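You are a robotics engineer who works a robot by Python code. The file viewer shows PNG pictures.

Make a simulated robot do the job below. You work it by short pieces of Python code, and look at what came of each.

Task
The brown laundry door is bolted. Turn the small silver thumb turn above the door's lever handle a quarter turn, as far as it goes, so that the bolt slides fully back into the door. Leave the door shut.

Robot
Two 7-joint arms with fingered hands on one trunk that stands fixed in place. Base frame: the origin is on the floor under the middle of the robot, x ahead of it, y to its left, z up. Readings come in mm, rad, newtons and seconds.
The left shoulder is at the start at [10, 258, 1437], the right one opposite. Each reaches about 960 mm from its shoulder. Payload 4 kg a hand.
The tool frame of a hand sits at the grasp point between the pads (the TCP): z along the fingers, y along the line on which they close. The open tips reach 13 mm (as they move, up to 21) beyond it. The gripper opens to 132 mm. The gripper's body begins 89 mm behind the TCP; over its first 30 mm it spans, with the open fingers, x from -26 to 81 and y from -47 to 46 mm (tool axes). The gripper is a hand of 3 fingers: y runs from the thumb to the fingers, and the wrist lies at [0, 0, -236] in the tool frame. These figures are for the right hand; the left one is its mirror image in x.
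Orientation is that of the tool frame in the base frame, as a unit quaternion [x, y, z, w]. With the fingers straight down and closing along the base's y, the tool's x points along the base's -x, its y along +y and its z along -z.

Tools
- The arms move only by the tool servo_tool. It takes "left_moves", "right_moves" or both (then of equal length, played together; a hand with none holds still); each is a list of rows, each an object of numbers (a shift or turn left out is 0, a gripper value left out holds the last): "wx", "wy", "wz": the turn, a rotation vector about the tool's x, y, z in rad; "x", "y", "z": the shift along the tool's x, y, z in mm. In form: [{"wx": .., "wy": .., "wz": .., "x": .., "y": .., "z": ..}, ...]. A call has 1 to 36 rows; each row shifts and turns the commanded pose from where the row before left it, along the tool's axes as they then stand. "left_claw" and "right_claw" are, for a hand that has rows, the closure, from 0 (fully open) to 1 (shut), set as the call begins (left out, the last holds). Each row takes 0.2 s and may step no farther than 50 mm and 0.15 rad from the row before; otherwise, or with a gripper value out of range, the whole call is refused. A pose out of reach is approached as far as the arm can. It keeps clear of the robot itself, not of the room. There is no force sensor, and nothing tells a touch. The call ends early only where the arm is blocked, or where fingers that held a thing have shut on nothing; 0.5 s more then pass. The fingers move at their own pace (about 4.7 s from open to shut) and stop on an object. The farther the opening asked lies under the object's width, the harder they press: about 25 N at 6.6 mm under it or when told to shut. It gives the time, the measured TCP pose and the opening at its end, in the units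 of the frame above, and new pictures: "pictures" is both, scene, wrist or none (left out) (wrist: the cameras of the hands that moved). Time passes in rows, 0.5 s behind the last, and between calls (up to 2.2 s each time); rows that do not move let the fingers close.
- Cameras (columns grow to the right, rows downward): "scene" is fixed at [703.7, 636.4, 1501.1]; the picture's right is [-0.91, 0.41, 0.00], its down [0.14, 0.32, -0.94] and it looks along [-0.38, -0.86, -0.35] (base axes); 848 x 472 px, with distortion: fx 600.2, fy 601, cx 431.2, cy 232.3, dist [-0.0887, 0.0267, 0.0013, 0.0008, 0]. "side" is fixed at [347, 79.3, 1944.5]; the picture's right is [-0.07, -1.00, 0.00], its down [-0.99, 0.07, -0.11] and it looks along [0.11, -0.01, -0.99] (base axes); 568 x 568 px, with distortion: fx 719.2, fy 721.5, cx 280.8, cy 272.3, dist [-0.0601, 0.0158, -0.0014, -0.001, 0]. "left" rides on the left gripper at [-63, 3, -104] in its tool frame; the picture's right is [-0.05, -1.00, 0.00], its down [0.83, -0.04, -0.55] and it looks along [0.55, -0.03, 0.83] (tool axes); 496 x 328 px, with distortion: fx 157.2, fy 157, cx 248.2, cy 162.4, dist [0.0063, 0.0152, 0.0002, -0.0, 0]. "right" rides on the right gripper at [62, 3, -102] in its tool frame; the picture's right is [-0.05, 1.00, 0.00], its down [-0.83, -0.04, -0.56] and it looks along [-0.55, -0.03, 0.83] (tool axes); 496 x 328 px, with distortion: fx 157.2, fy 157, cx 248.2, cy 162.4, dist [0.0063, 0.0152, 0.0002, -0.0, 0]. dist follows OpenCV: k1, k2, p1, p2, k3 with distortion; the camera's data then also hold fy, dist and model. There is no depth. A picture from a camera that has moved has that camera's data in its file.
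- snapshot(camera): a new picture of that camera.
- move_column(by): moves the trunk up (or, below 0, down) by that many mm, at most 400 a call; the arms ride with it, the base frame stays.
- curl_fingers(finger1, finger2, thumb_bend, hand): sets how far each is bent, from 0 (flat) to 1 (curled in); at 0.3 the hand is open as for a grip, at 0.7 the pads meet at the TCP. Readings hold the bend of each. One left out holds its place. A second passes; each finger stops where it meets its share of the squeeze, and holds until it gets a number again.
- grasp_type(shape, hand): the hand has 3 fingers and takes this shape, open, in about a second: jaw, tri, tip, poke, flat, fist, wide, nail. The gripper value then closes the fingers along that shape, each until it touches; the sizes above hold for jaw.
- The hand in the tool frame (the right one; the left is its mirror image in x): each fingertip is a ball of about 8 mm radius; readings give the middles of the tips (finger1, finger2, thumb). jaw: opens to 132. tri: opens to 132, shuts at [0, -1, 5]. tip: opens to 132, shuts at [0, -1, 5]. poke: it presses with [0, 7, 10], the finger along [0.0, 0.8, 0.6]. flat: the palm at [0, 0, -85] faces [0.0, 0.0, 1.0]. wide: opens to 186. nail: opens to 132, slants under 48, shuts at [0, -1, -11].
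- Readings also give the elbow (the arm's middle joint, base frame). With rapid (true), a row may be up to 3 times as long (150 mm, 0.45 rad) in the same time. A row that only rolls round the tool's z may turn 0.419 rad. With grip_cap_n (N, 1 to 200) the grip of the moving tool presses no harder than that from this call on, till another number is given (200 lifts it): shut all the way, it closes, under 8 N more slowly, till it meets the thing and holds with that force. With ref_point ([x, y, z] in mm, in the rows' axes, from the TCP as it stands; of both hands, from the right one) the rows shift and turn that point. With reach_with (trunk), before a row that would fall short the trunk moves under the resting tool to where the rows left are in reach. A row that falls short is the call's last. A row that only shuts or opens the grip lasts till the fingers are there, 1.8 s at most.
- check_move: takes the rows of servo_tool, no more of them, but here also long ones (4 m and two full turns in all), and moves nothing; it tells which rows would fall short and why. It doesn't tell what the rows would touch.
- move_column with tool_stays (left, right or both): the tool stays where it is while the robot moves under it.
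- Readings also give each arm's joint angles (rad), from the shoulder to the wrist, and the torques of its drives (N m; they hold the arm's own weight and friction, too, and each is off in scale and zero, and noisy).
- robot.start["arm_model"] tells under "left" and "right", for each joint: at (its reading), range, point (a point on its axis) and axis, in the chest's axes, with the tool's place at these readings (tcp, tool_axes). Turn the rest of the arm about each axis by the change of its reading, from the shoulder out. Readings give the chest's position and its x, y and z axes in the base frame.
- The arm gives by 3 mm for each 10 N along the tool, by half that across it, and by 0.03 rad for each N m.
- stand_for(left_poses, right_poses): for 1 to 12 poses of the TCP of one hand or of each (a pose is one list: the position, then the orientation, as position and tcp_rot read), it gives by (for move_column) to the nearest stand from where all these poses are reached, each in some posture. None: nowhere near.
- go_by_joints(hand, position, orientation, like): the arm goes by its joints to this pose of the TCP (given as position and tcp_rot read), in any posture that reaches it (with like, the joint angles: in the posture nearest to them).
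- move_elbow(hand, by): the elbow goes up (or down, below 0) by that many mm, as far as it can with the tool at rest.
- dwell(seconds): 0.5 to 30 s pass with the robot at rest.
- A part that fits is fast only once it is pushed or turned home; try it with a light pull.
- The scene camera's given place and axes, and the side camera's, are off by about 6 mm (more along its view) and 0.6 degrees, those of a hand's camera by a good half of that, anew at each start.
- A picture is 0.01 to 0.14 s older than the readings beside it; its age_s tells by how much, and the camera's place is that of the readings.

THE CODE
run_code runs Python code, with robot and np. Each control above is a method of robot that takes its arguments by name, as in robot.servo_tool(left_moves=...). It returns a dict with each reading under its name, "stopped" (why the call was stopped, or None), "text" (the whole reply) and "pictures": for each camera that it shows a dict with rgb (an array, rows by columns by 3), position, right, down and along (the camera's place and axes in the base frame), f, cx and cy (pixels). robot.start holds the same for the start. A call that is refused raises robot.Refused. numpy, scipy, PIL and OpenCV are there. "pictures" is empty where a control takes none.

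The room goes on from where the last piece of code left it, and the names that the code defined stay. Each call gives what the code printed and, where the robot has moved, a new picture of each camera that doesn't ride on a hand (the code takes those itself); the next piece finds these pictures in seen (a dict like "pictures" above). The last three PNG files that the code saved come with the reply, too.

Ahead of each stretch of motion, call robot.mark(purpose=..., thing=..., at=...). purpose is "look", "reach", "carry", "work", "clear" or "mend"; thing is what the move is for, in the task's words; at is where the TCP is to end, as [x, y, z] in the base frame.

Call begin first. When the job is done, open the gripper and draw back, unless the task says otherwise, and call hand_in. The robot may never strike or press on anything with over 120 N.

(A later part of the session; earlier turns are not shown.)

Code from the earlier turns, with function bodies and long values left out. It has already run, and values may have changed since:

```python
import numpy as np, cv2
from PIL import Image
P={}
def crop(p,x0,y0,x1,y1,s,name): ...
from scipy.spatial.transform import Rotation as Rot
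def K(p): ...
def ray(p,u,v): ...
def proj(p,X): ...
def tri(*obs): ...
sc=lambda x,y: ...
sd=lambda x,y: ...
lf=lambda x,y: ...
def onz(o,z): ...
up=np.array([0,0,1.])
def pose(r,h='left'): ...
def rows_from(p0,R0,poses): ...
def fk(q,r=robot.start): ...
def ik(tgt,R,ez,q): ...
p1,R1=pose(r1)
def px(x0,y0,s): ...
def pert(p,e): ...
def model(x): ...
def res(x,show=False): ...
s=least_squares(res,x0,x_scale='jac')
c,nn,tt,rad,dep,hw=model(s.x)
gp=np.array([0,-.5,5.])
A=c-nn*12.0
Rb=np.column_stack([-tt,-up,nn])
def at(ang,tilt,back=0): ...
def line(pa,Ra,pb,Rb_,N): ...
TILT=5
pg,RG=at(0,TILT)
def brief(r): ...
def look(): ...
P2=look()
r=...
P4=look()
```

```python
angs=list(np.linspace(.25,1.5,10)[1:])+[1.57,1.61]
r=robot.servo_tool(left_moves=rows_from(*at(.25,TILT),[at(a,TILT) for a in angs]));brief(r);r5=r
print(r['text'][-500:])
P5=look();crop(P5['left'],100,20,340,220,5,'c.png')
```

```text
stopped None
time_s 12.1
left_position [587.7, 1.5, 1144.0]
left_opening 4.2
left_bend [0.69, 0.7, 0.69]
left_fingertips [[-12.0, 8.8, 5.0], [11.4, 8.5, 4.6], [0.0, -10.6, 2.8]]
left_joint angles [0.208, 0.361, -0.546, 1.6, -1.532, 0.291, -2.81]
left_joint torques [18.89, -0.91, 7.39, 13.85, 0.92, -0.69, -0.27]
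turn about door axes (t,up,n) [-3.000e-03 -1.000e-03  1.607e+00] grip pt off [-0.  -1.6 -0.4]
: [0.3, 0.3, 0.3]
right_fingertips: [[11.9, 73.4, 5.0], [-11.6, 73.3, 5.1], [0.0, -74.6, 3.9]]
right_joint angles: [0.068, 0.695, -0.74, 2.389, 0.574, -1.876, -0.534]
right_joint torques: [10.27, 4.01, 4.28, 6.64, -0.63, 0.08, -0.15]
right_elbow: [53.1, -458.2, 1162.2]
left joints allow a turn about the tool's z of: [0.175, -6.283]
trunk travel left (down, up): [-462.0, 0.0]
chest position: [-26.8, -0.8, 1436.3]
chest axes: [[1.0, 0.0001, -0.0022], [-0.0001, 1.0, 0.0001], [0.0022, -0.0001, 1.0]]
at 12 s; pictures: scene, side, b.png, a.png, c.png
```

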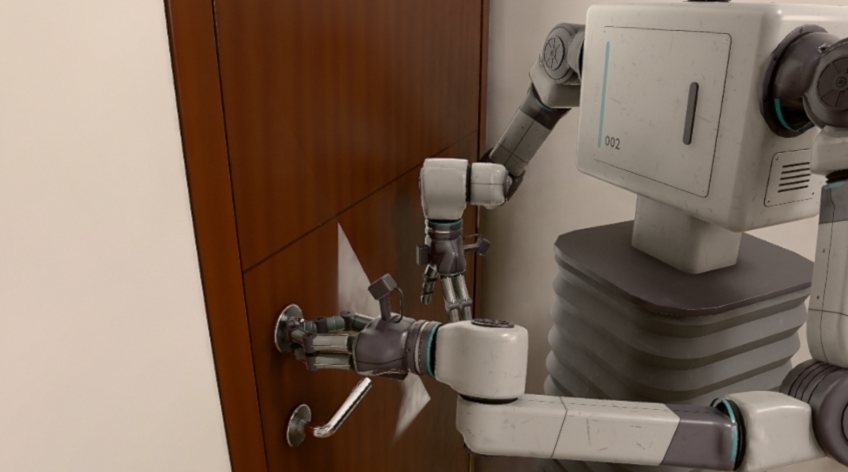

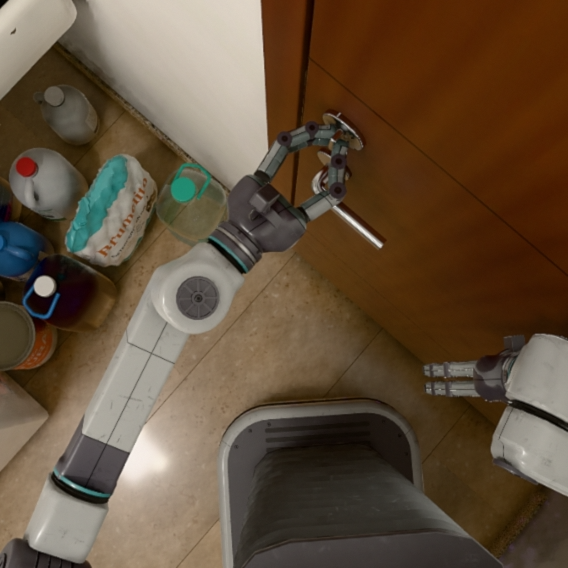

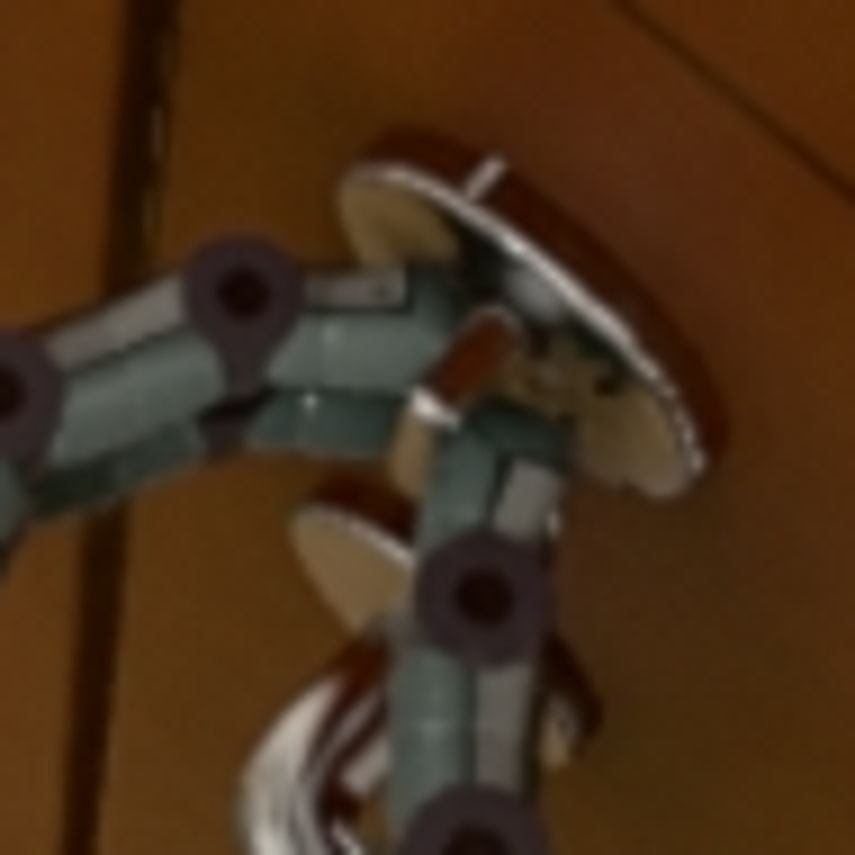

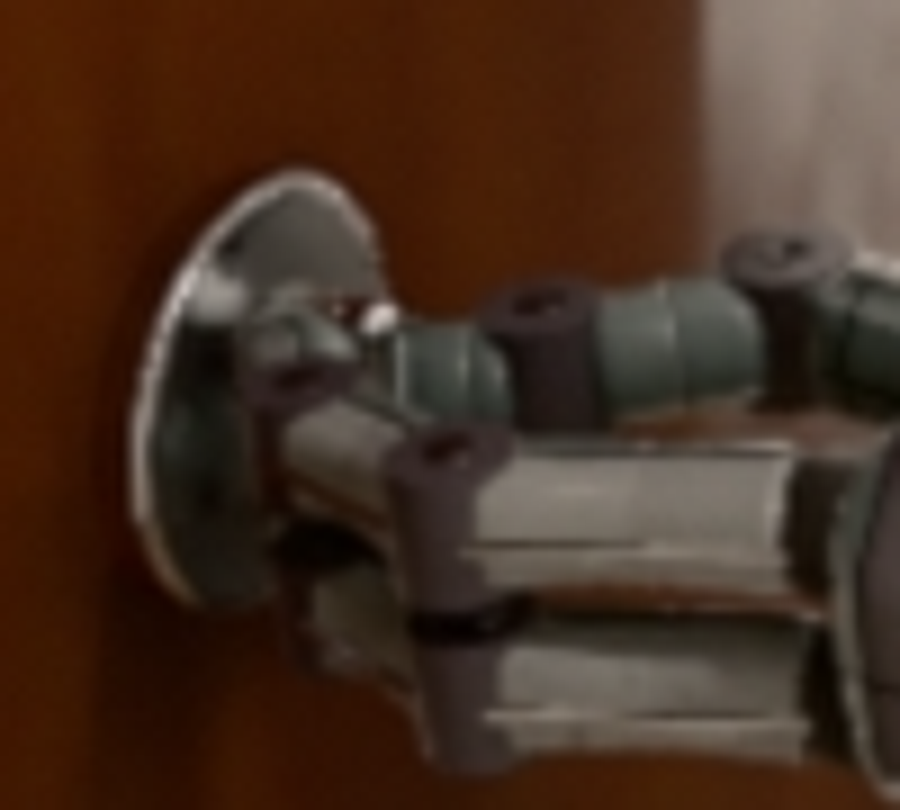

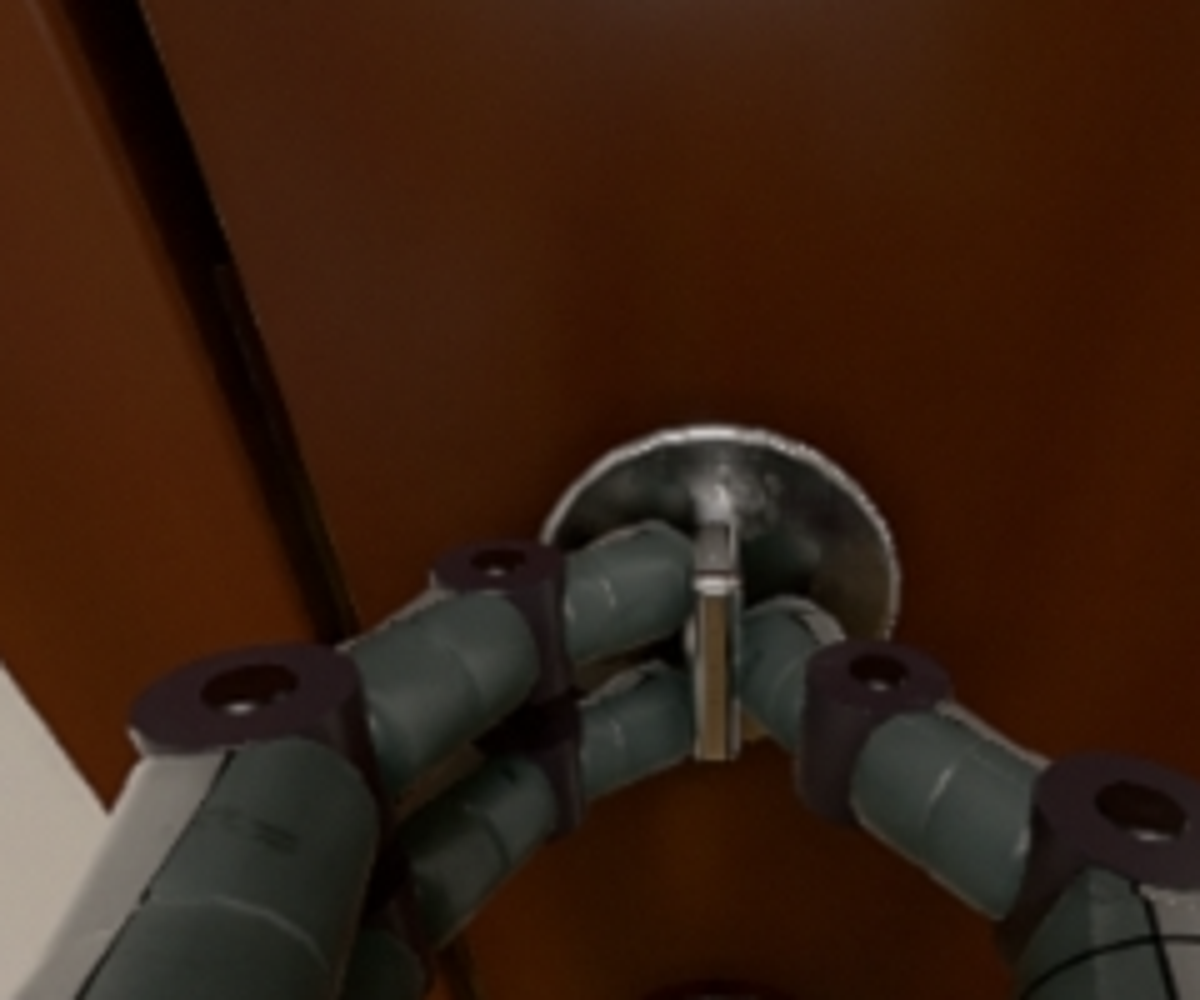

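```python
pe,Re=at(1.68,TILT);pe=pe-up*0.8
r=robot.servo_tool(left_moves=rows_from(*at(1.61,TILT),line(*at(1.61,TILT),pe,Re,2)));brief(r);r6=r
P6=look()
ims=[Q['left']['rgb'][110:185,215:272] for Q in (P2,P4,P5,P6)]
im=np.hstack(ims);Image.fromarray(im).resize((im.shape[1]*7,im.shape[0]*7),Image.BICUBIC).save('c.png')
```

```text
stopped None
time_s 12.7
left_position [587.5, 1.6, 1144.0]
left_opening 4.2
left_bend [0.69, 0.7, 0.69]
left_fingertips [[-11.7, 10.0, 5.5], [12.1, 8.7, 4.2], [0.0, -10.6, 2.8]]
left_joint angles [0.208, 0.361, -0.545, 1.602, -1.534, 0.29, -2.869]
left_joint torques [16.62, -1.02, 5.98, 13.0, 0.77, -0.55, -0.39]
turn about door axes (t,up,n) [-0.008 -0.002  1.666] grip pt off [-0.1 -1.7 -0.6]
at 13 s; pictures: scene, side, b.png, a.png, c.png
```

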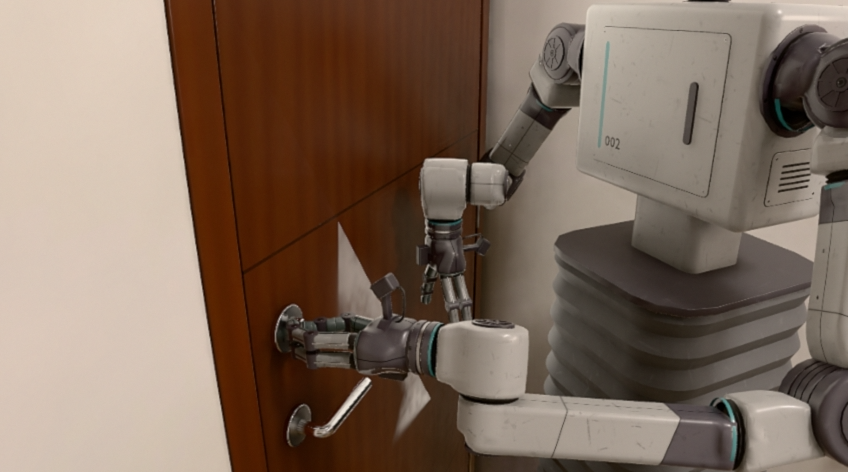

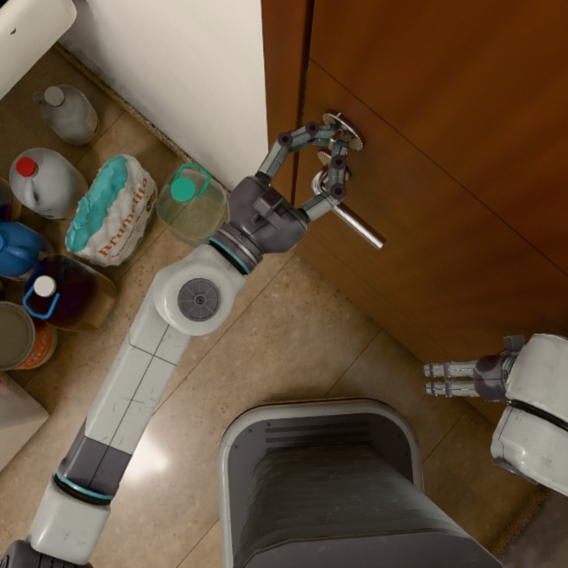

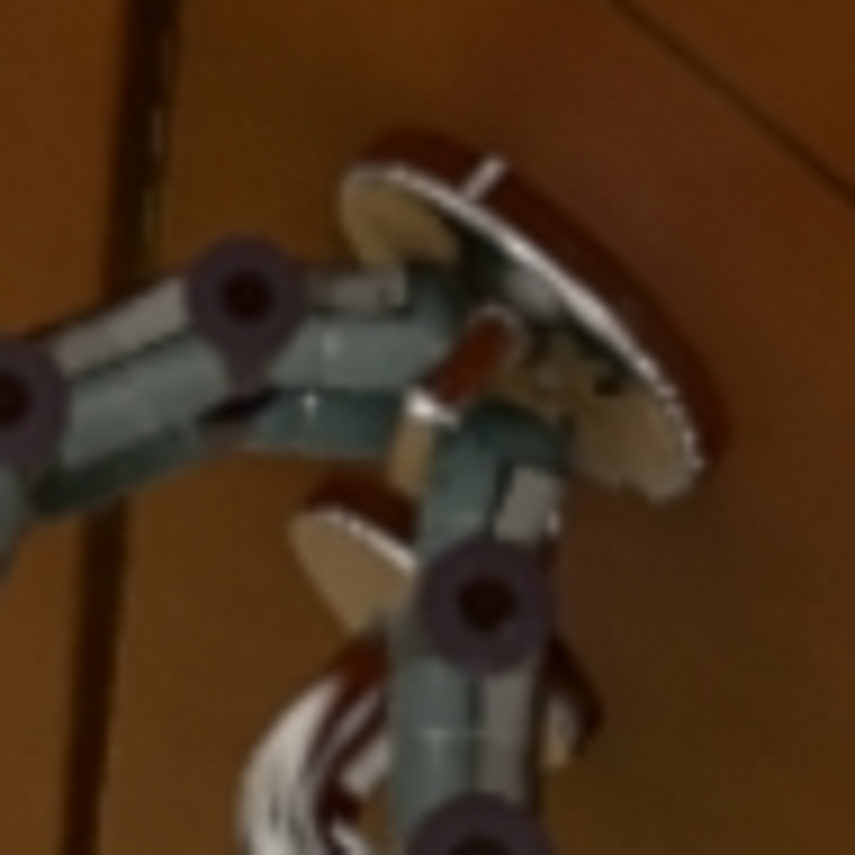

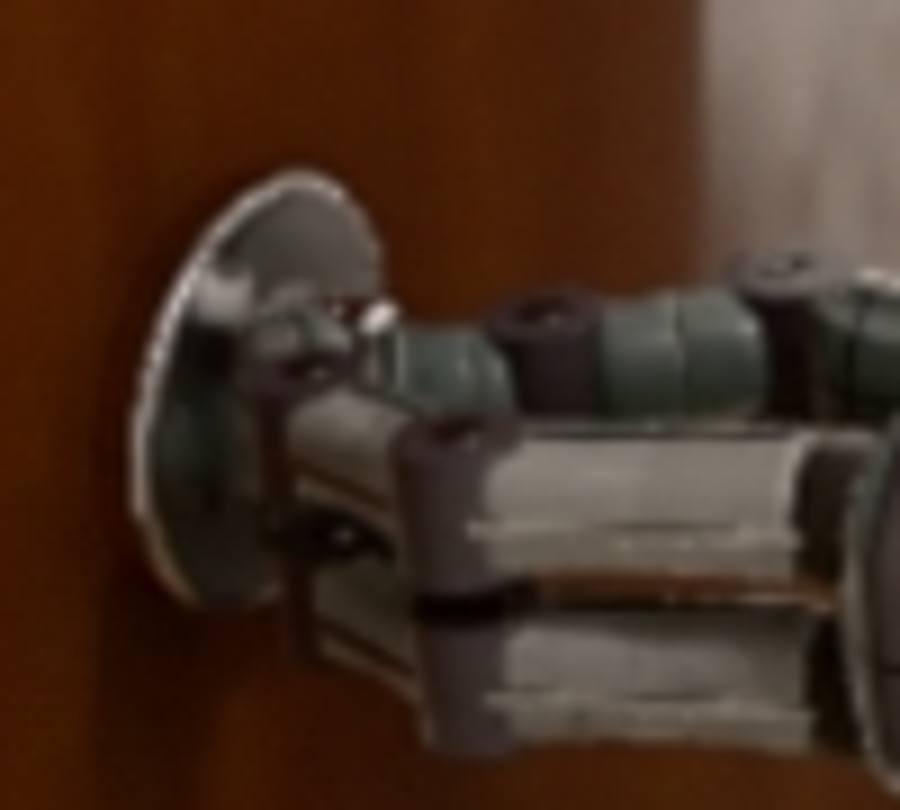

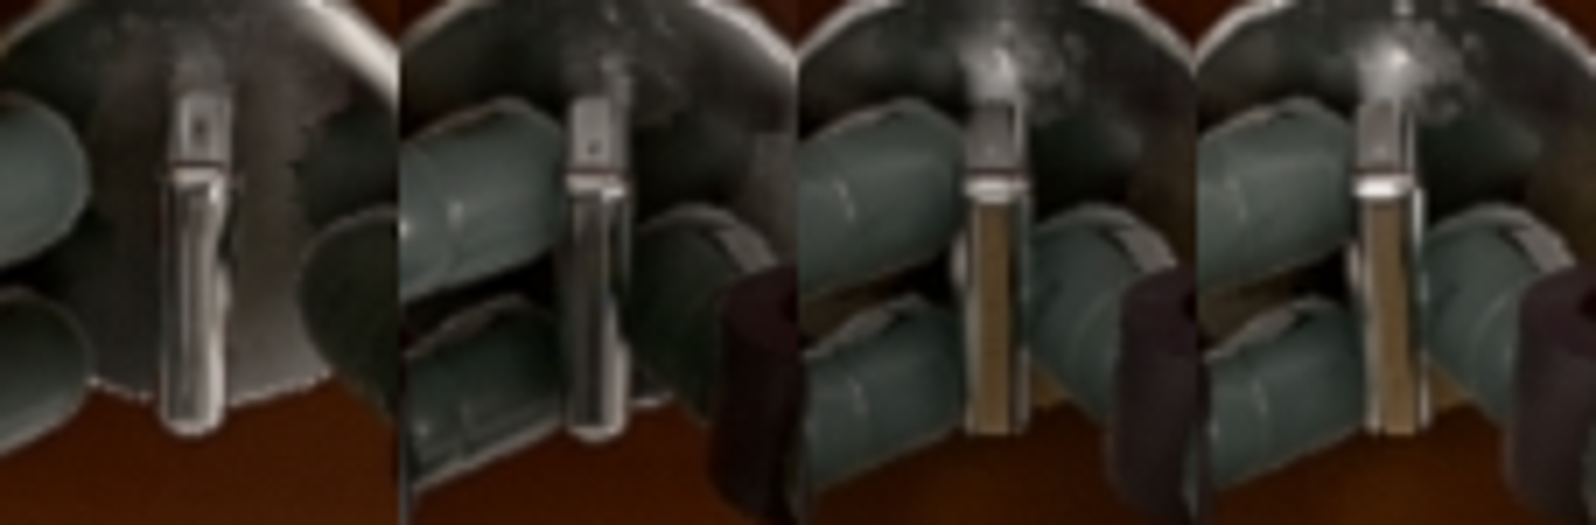

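```python
pend=pe-nn*120+tt*68
robot.mark(purpose='clear',thing='thumb turn',at=[float(v) for v in pend])
ctrl=pe-nn*65
N=14
ps=[(pe,Re)]*4+[((1-s)**2*pe+2*s*(1-s)*ctrl+s*s*pend,Re) for s in [(lambda u:u*u*(3-2*u))(i/N) for i in range(1,N+1)]]
r=robot.servo_tool(left_moves=rows_from(pe,Re,ps),left_claw=0.0);brief(r);r7=r
P7=look();crop(P7['left'],170,60,370,220,6,'c.png')
Csd=pert(P['side'],s.x[19:25]);Csc=pert(P['scene'],s.x[13:19])
ends=np.array([c-nn*dep+up*hw,c-nn*dep-up*hw])
print('upright fin would show at',((proj(Csd,ends)-[285,95]+.5)*9).round(),((proj(Csc,ends)-[260,285]+.5)*9).round())
```

```text
stopped None
time_s 18.3
left_position [550.3, 115.9, 1141.7]
left_opening 131.7
left_bend [0.3, 0.3, 0.29]
left_fingertips [[-11.9, 74.3, 4.7], [11.8, 73.4, 5.1], [-0.1, -74.9, 4.3]]
left_joint angles [-0.065, 0.286, -0.126, 1.738, -1.525, 0.639, -3.025]
left_joint torques [10.8, 3.42, 3.99, 10.6, 0.55, -0.45, -0.22]
turn about door axes (t,up,n) [-0.005 -0.004  1.676] grip pt off [  53.9   -4.  -108. ]
upright fin would show at [[430. 405.]
 [410. 482.]] [[381. 311.]
 [400. 525.]]
at 18 s; pictures: scene, side, b.png, a.png, c.png
```

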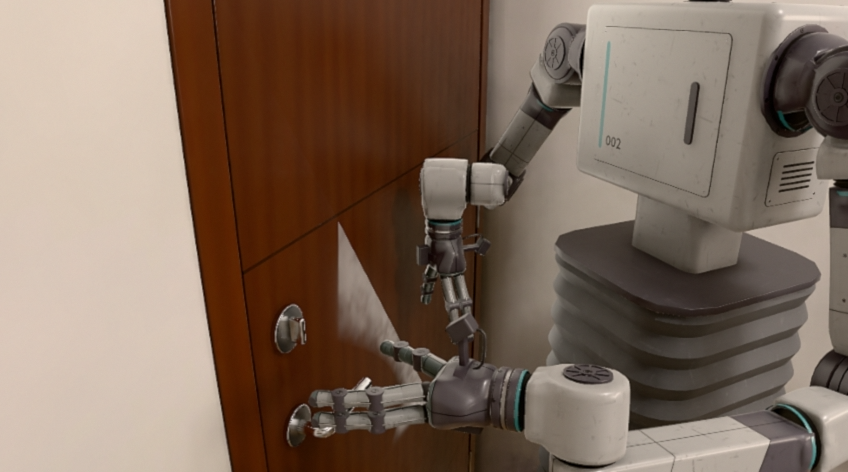

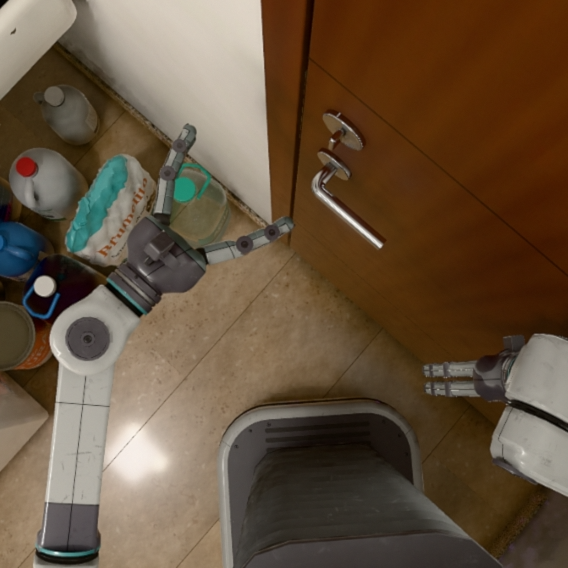

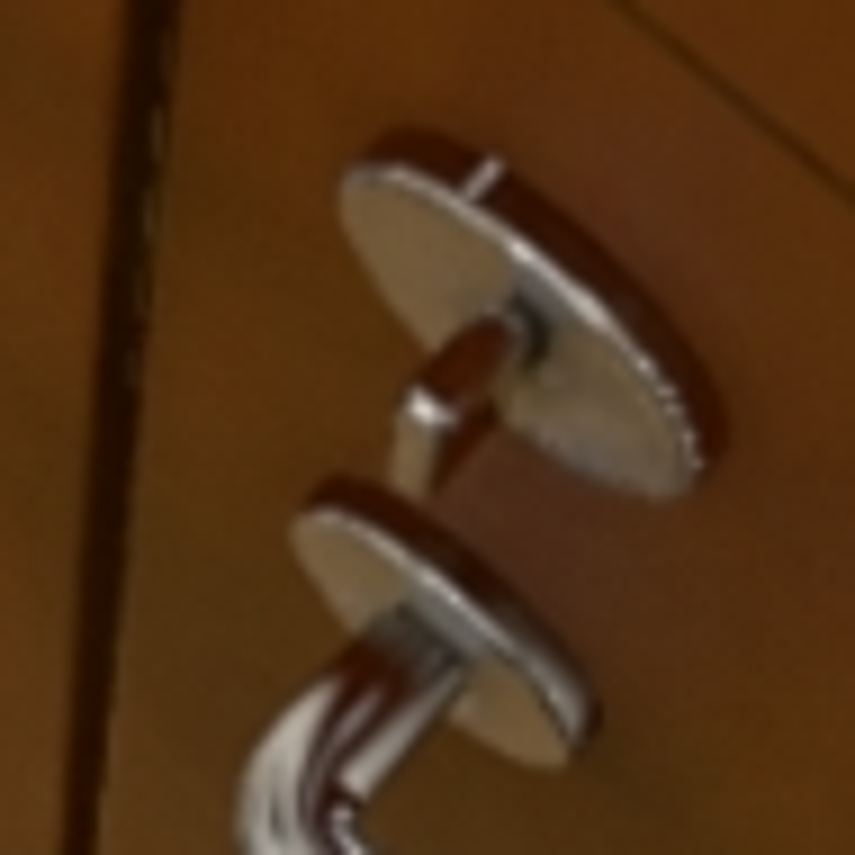

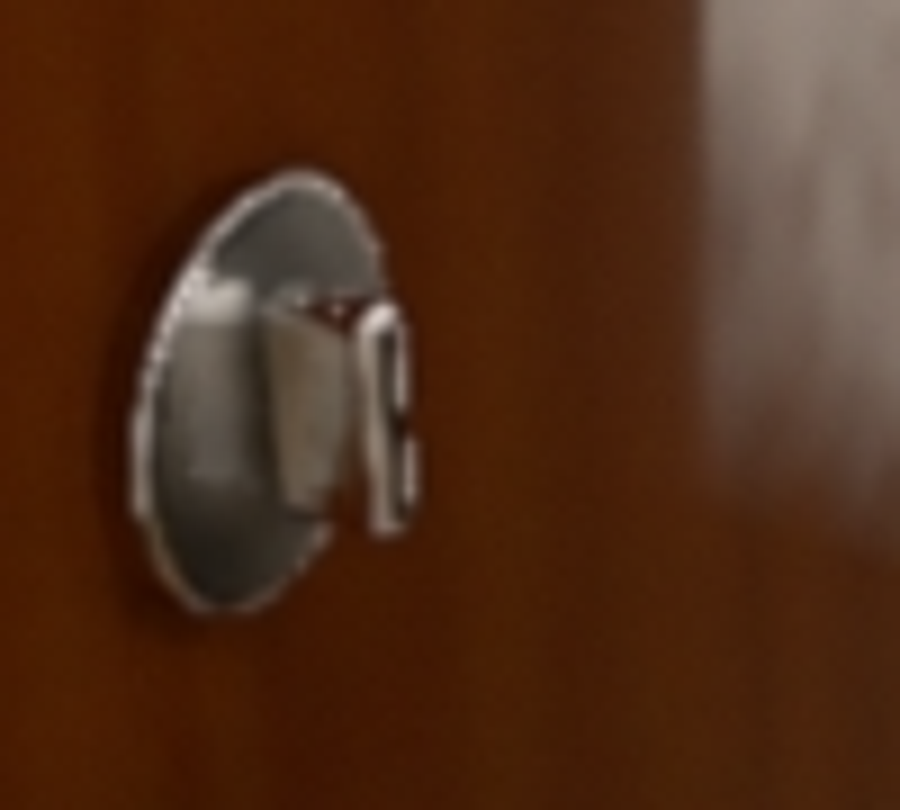

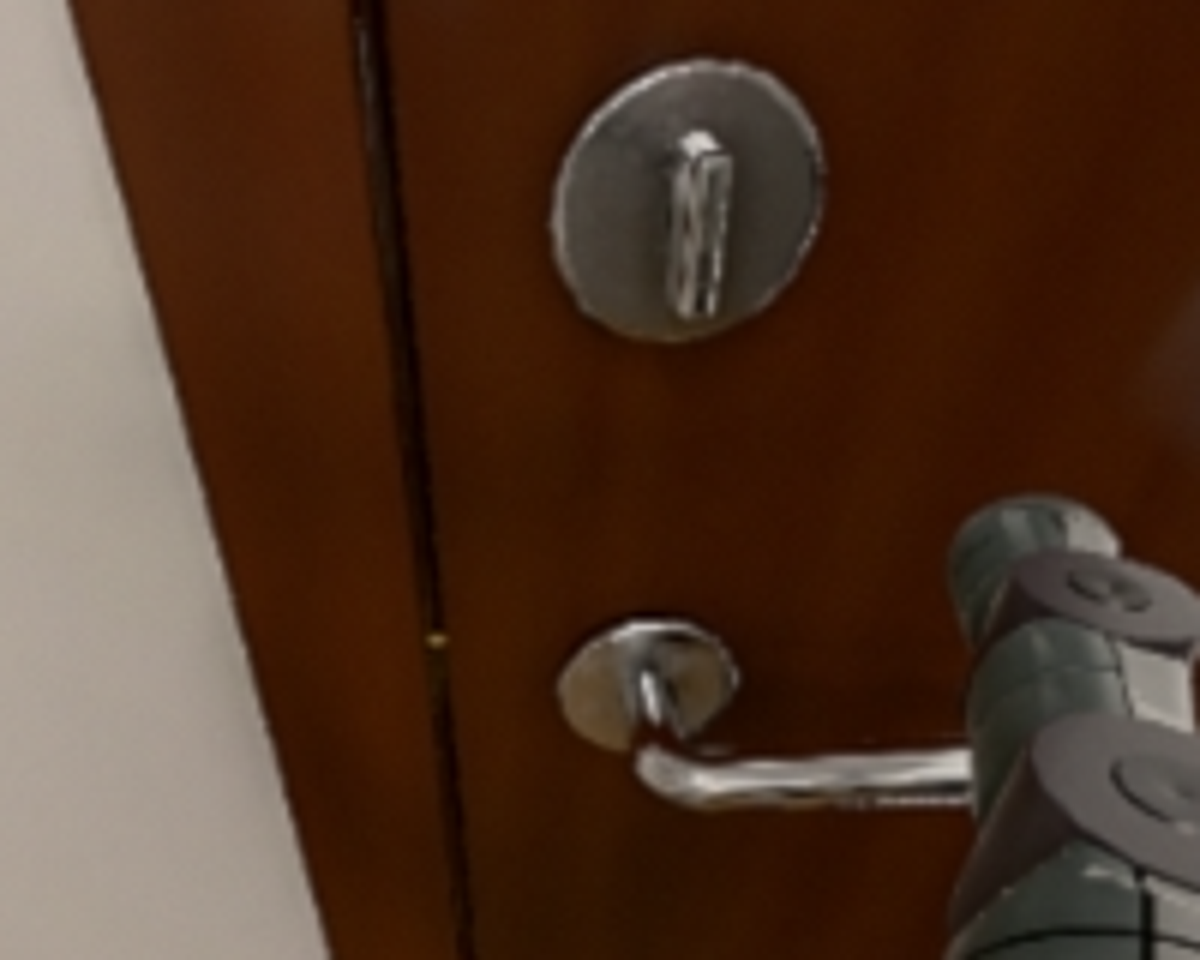

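Request:
hand_in()

```text
Handed in.
```

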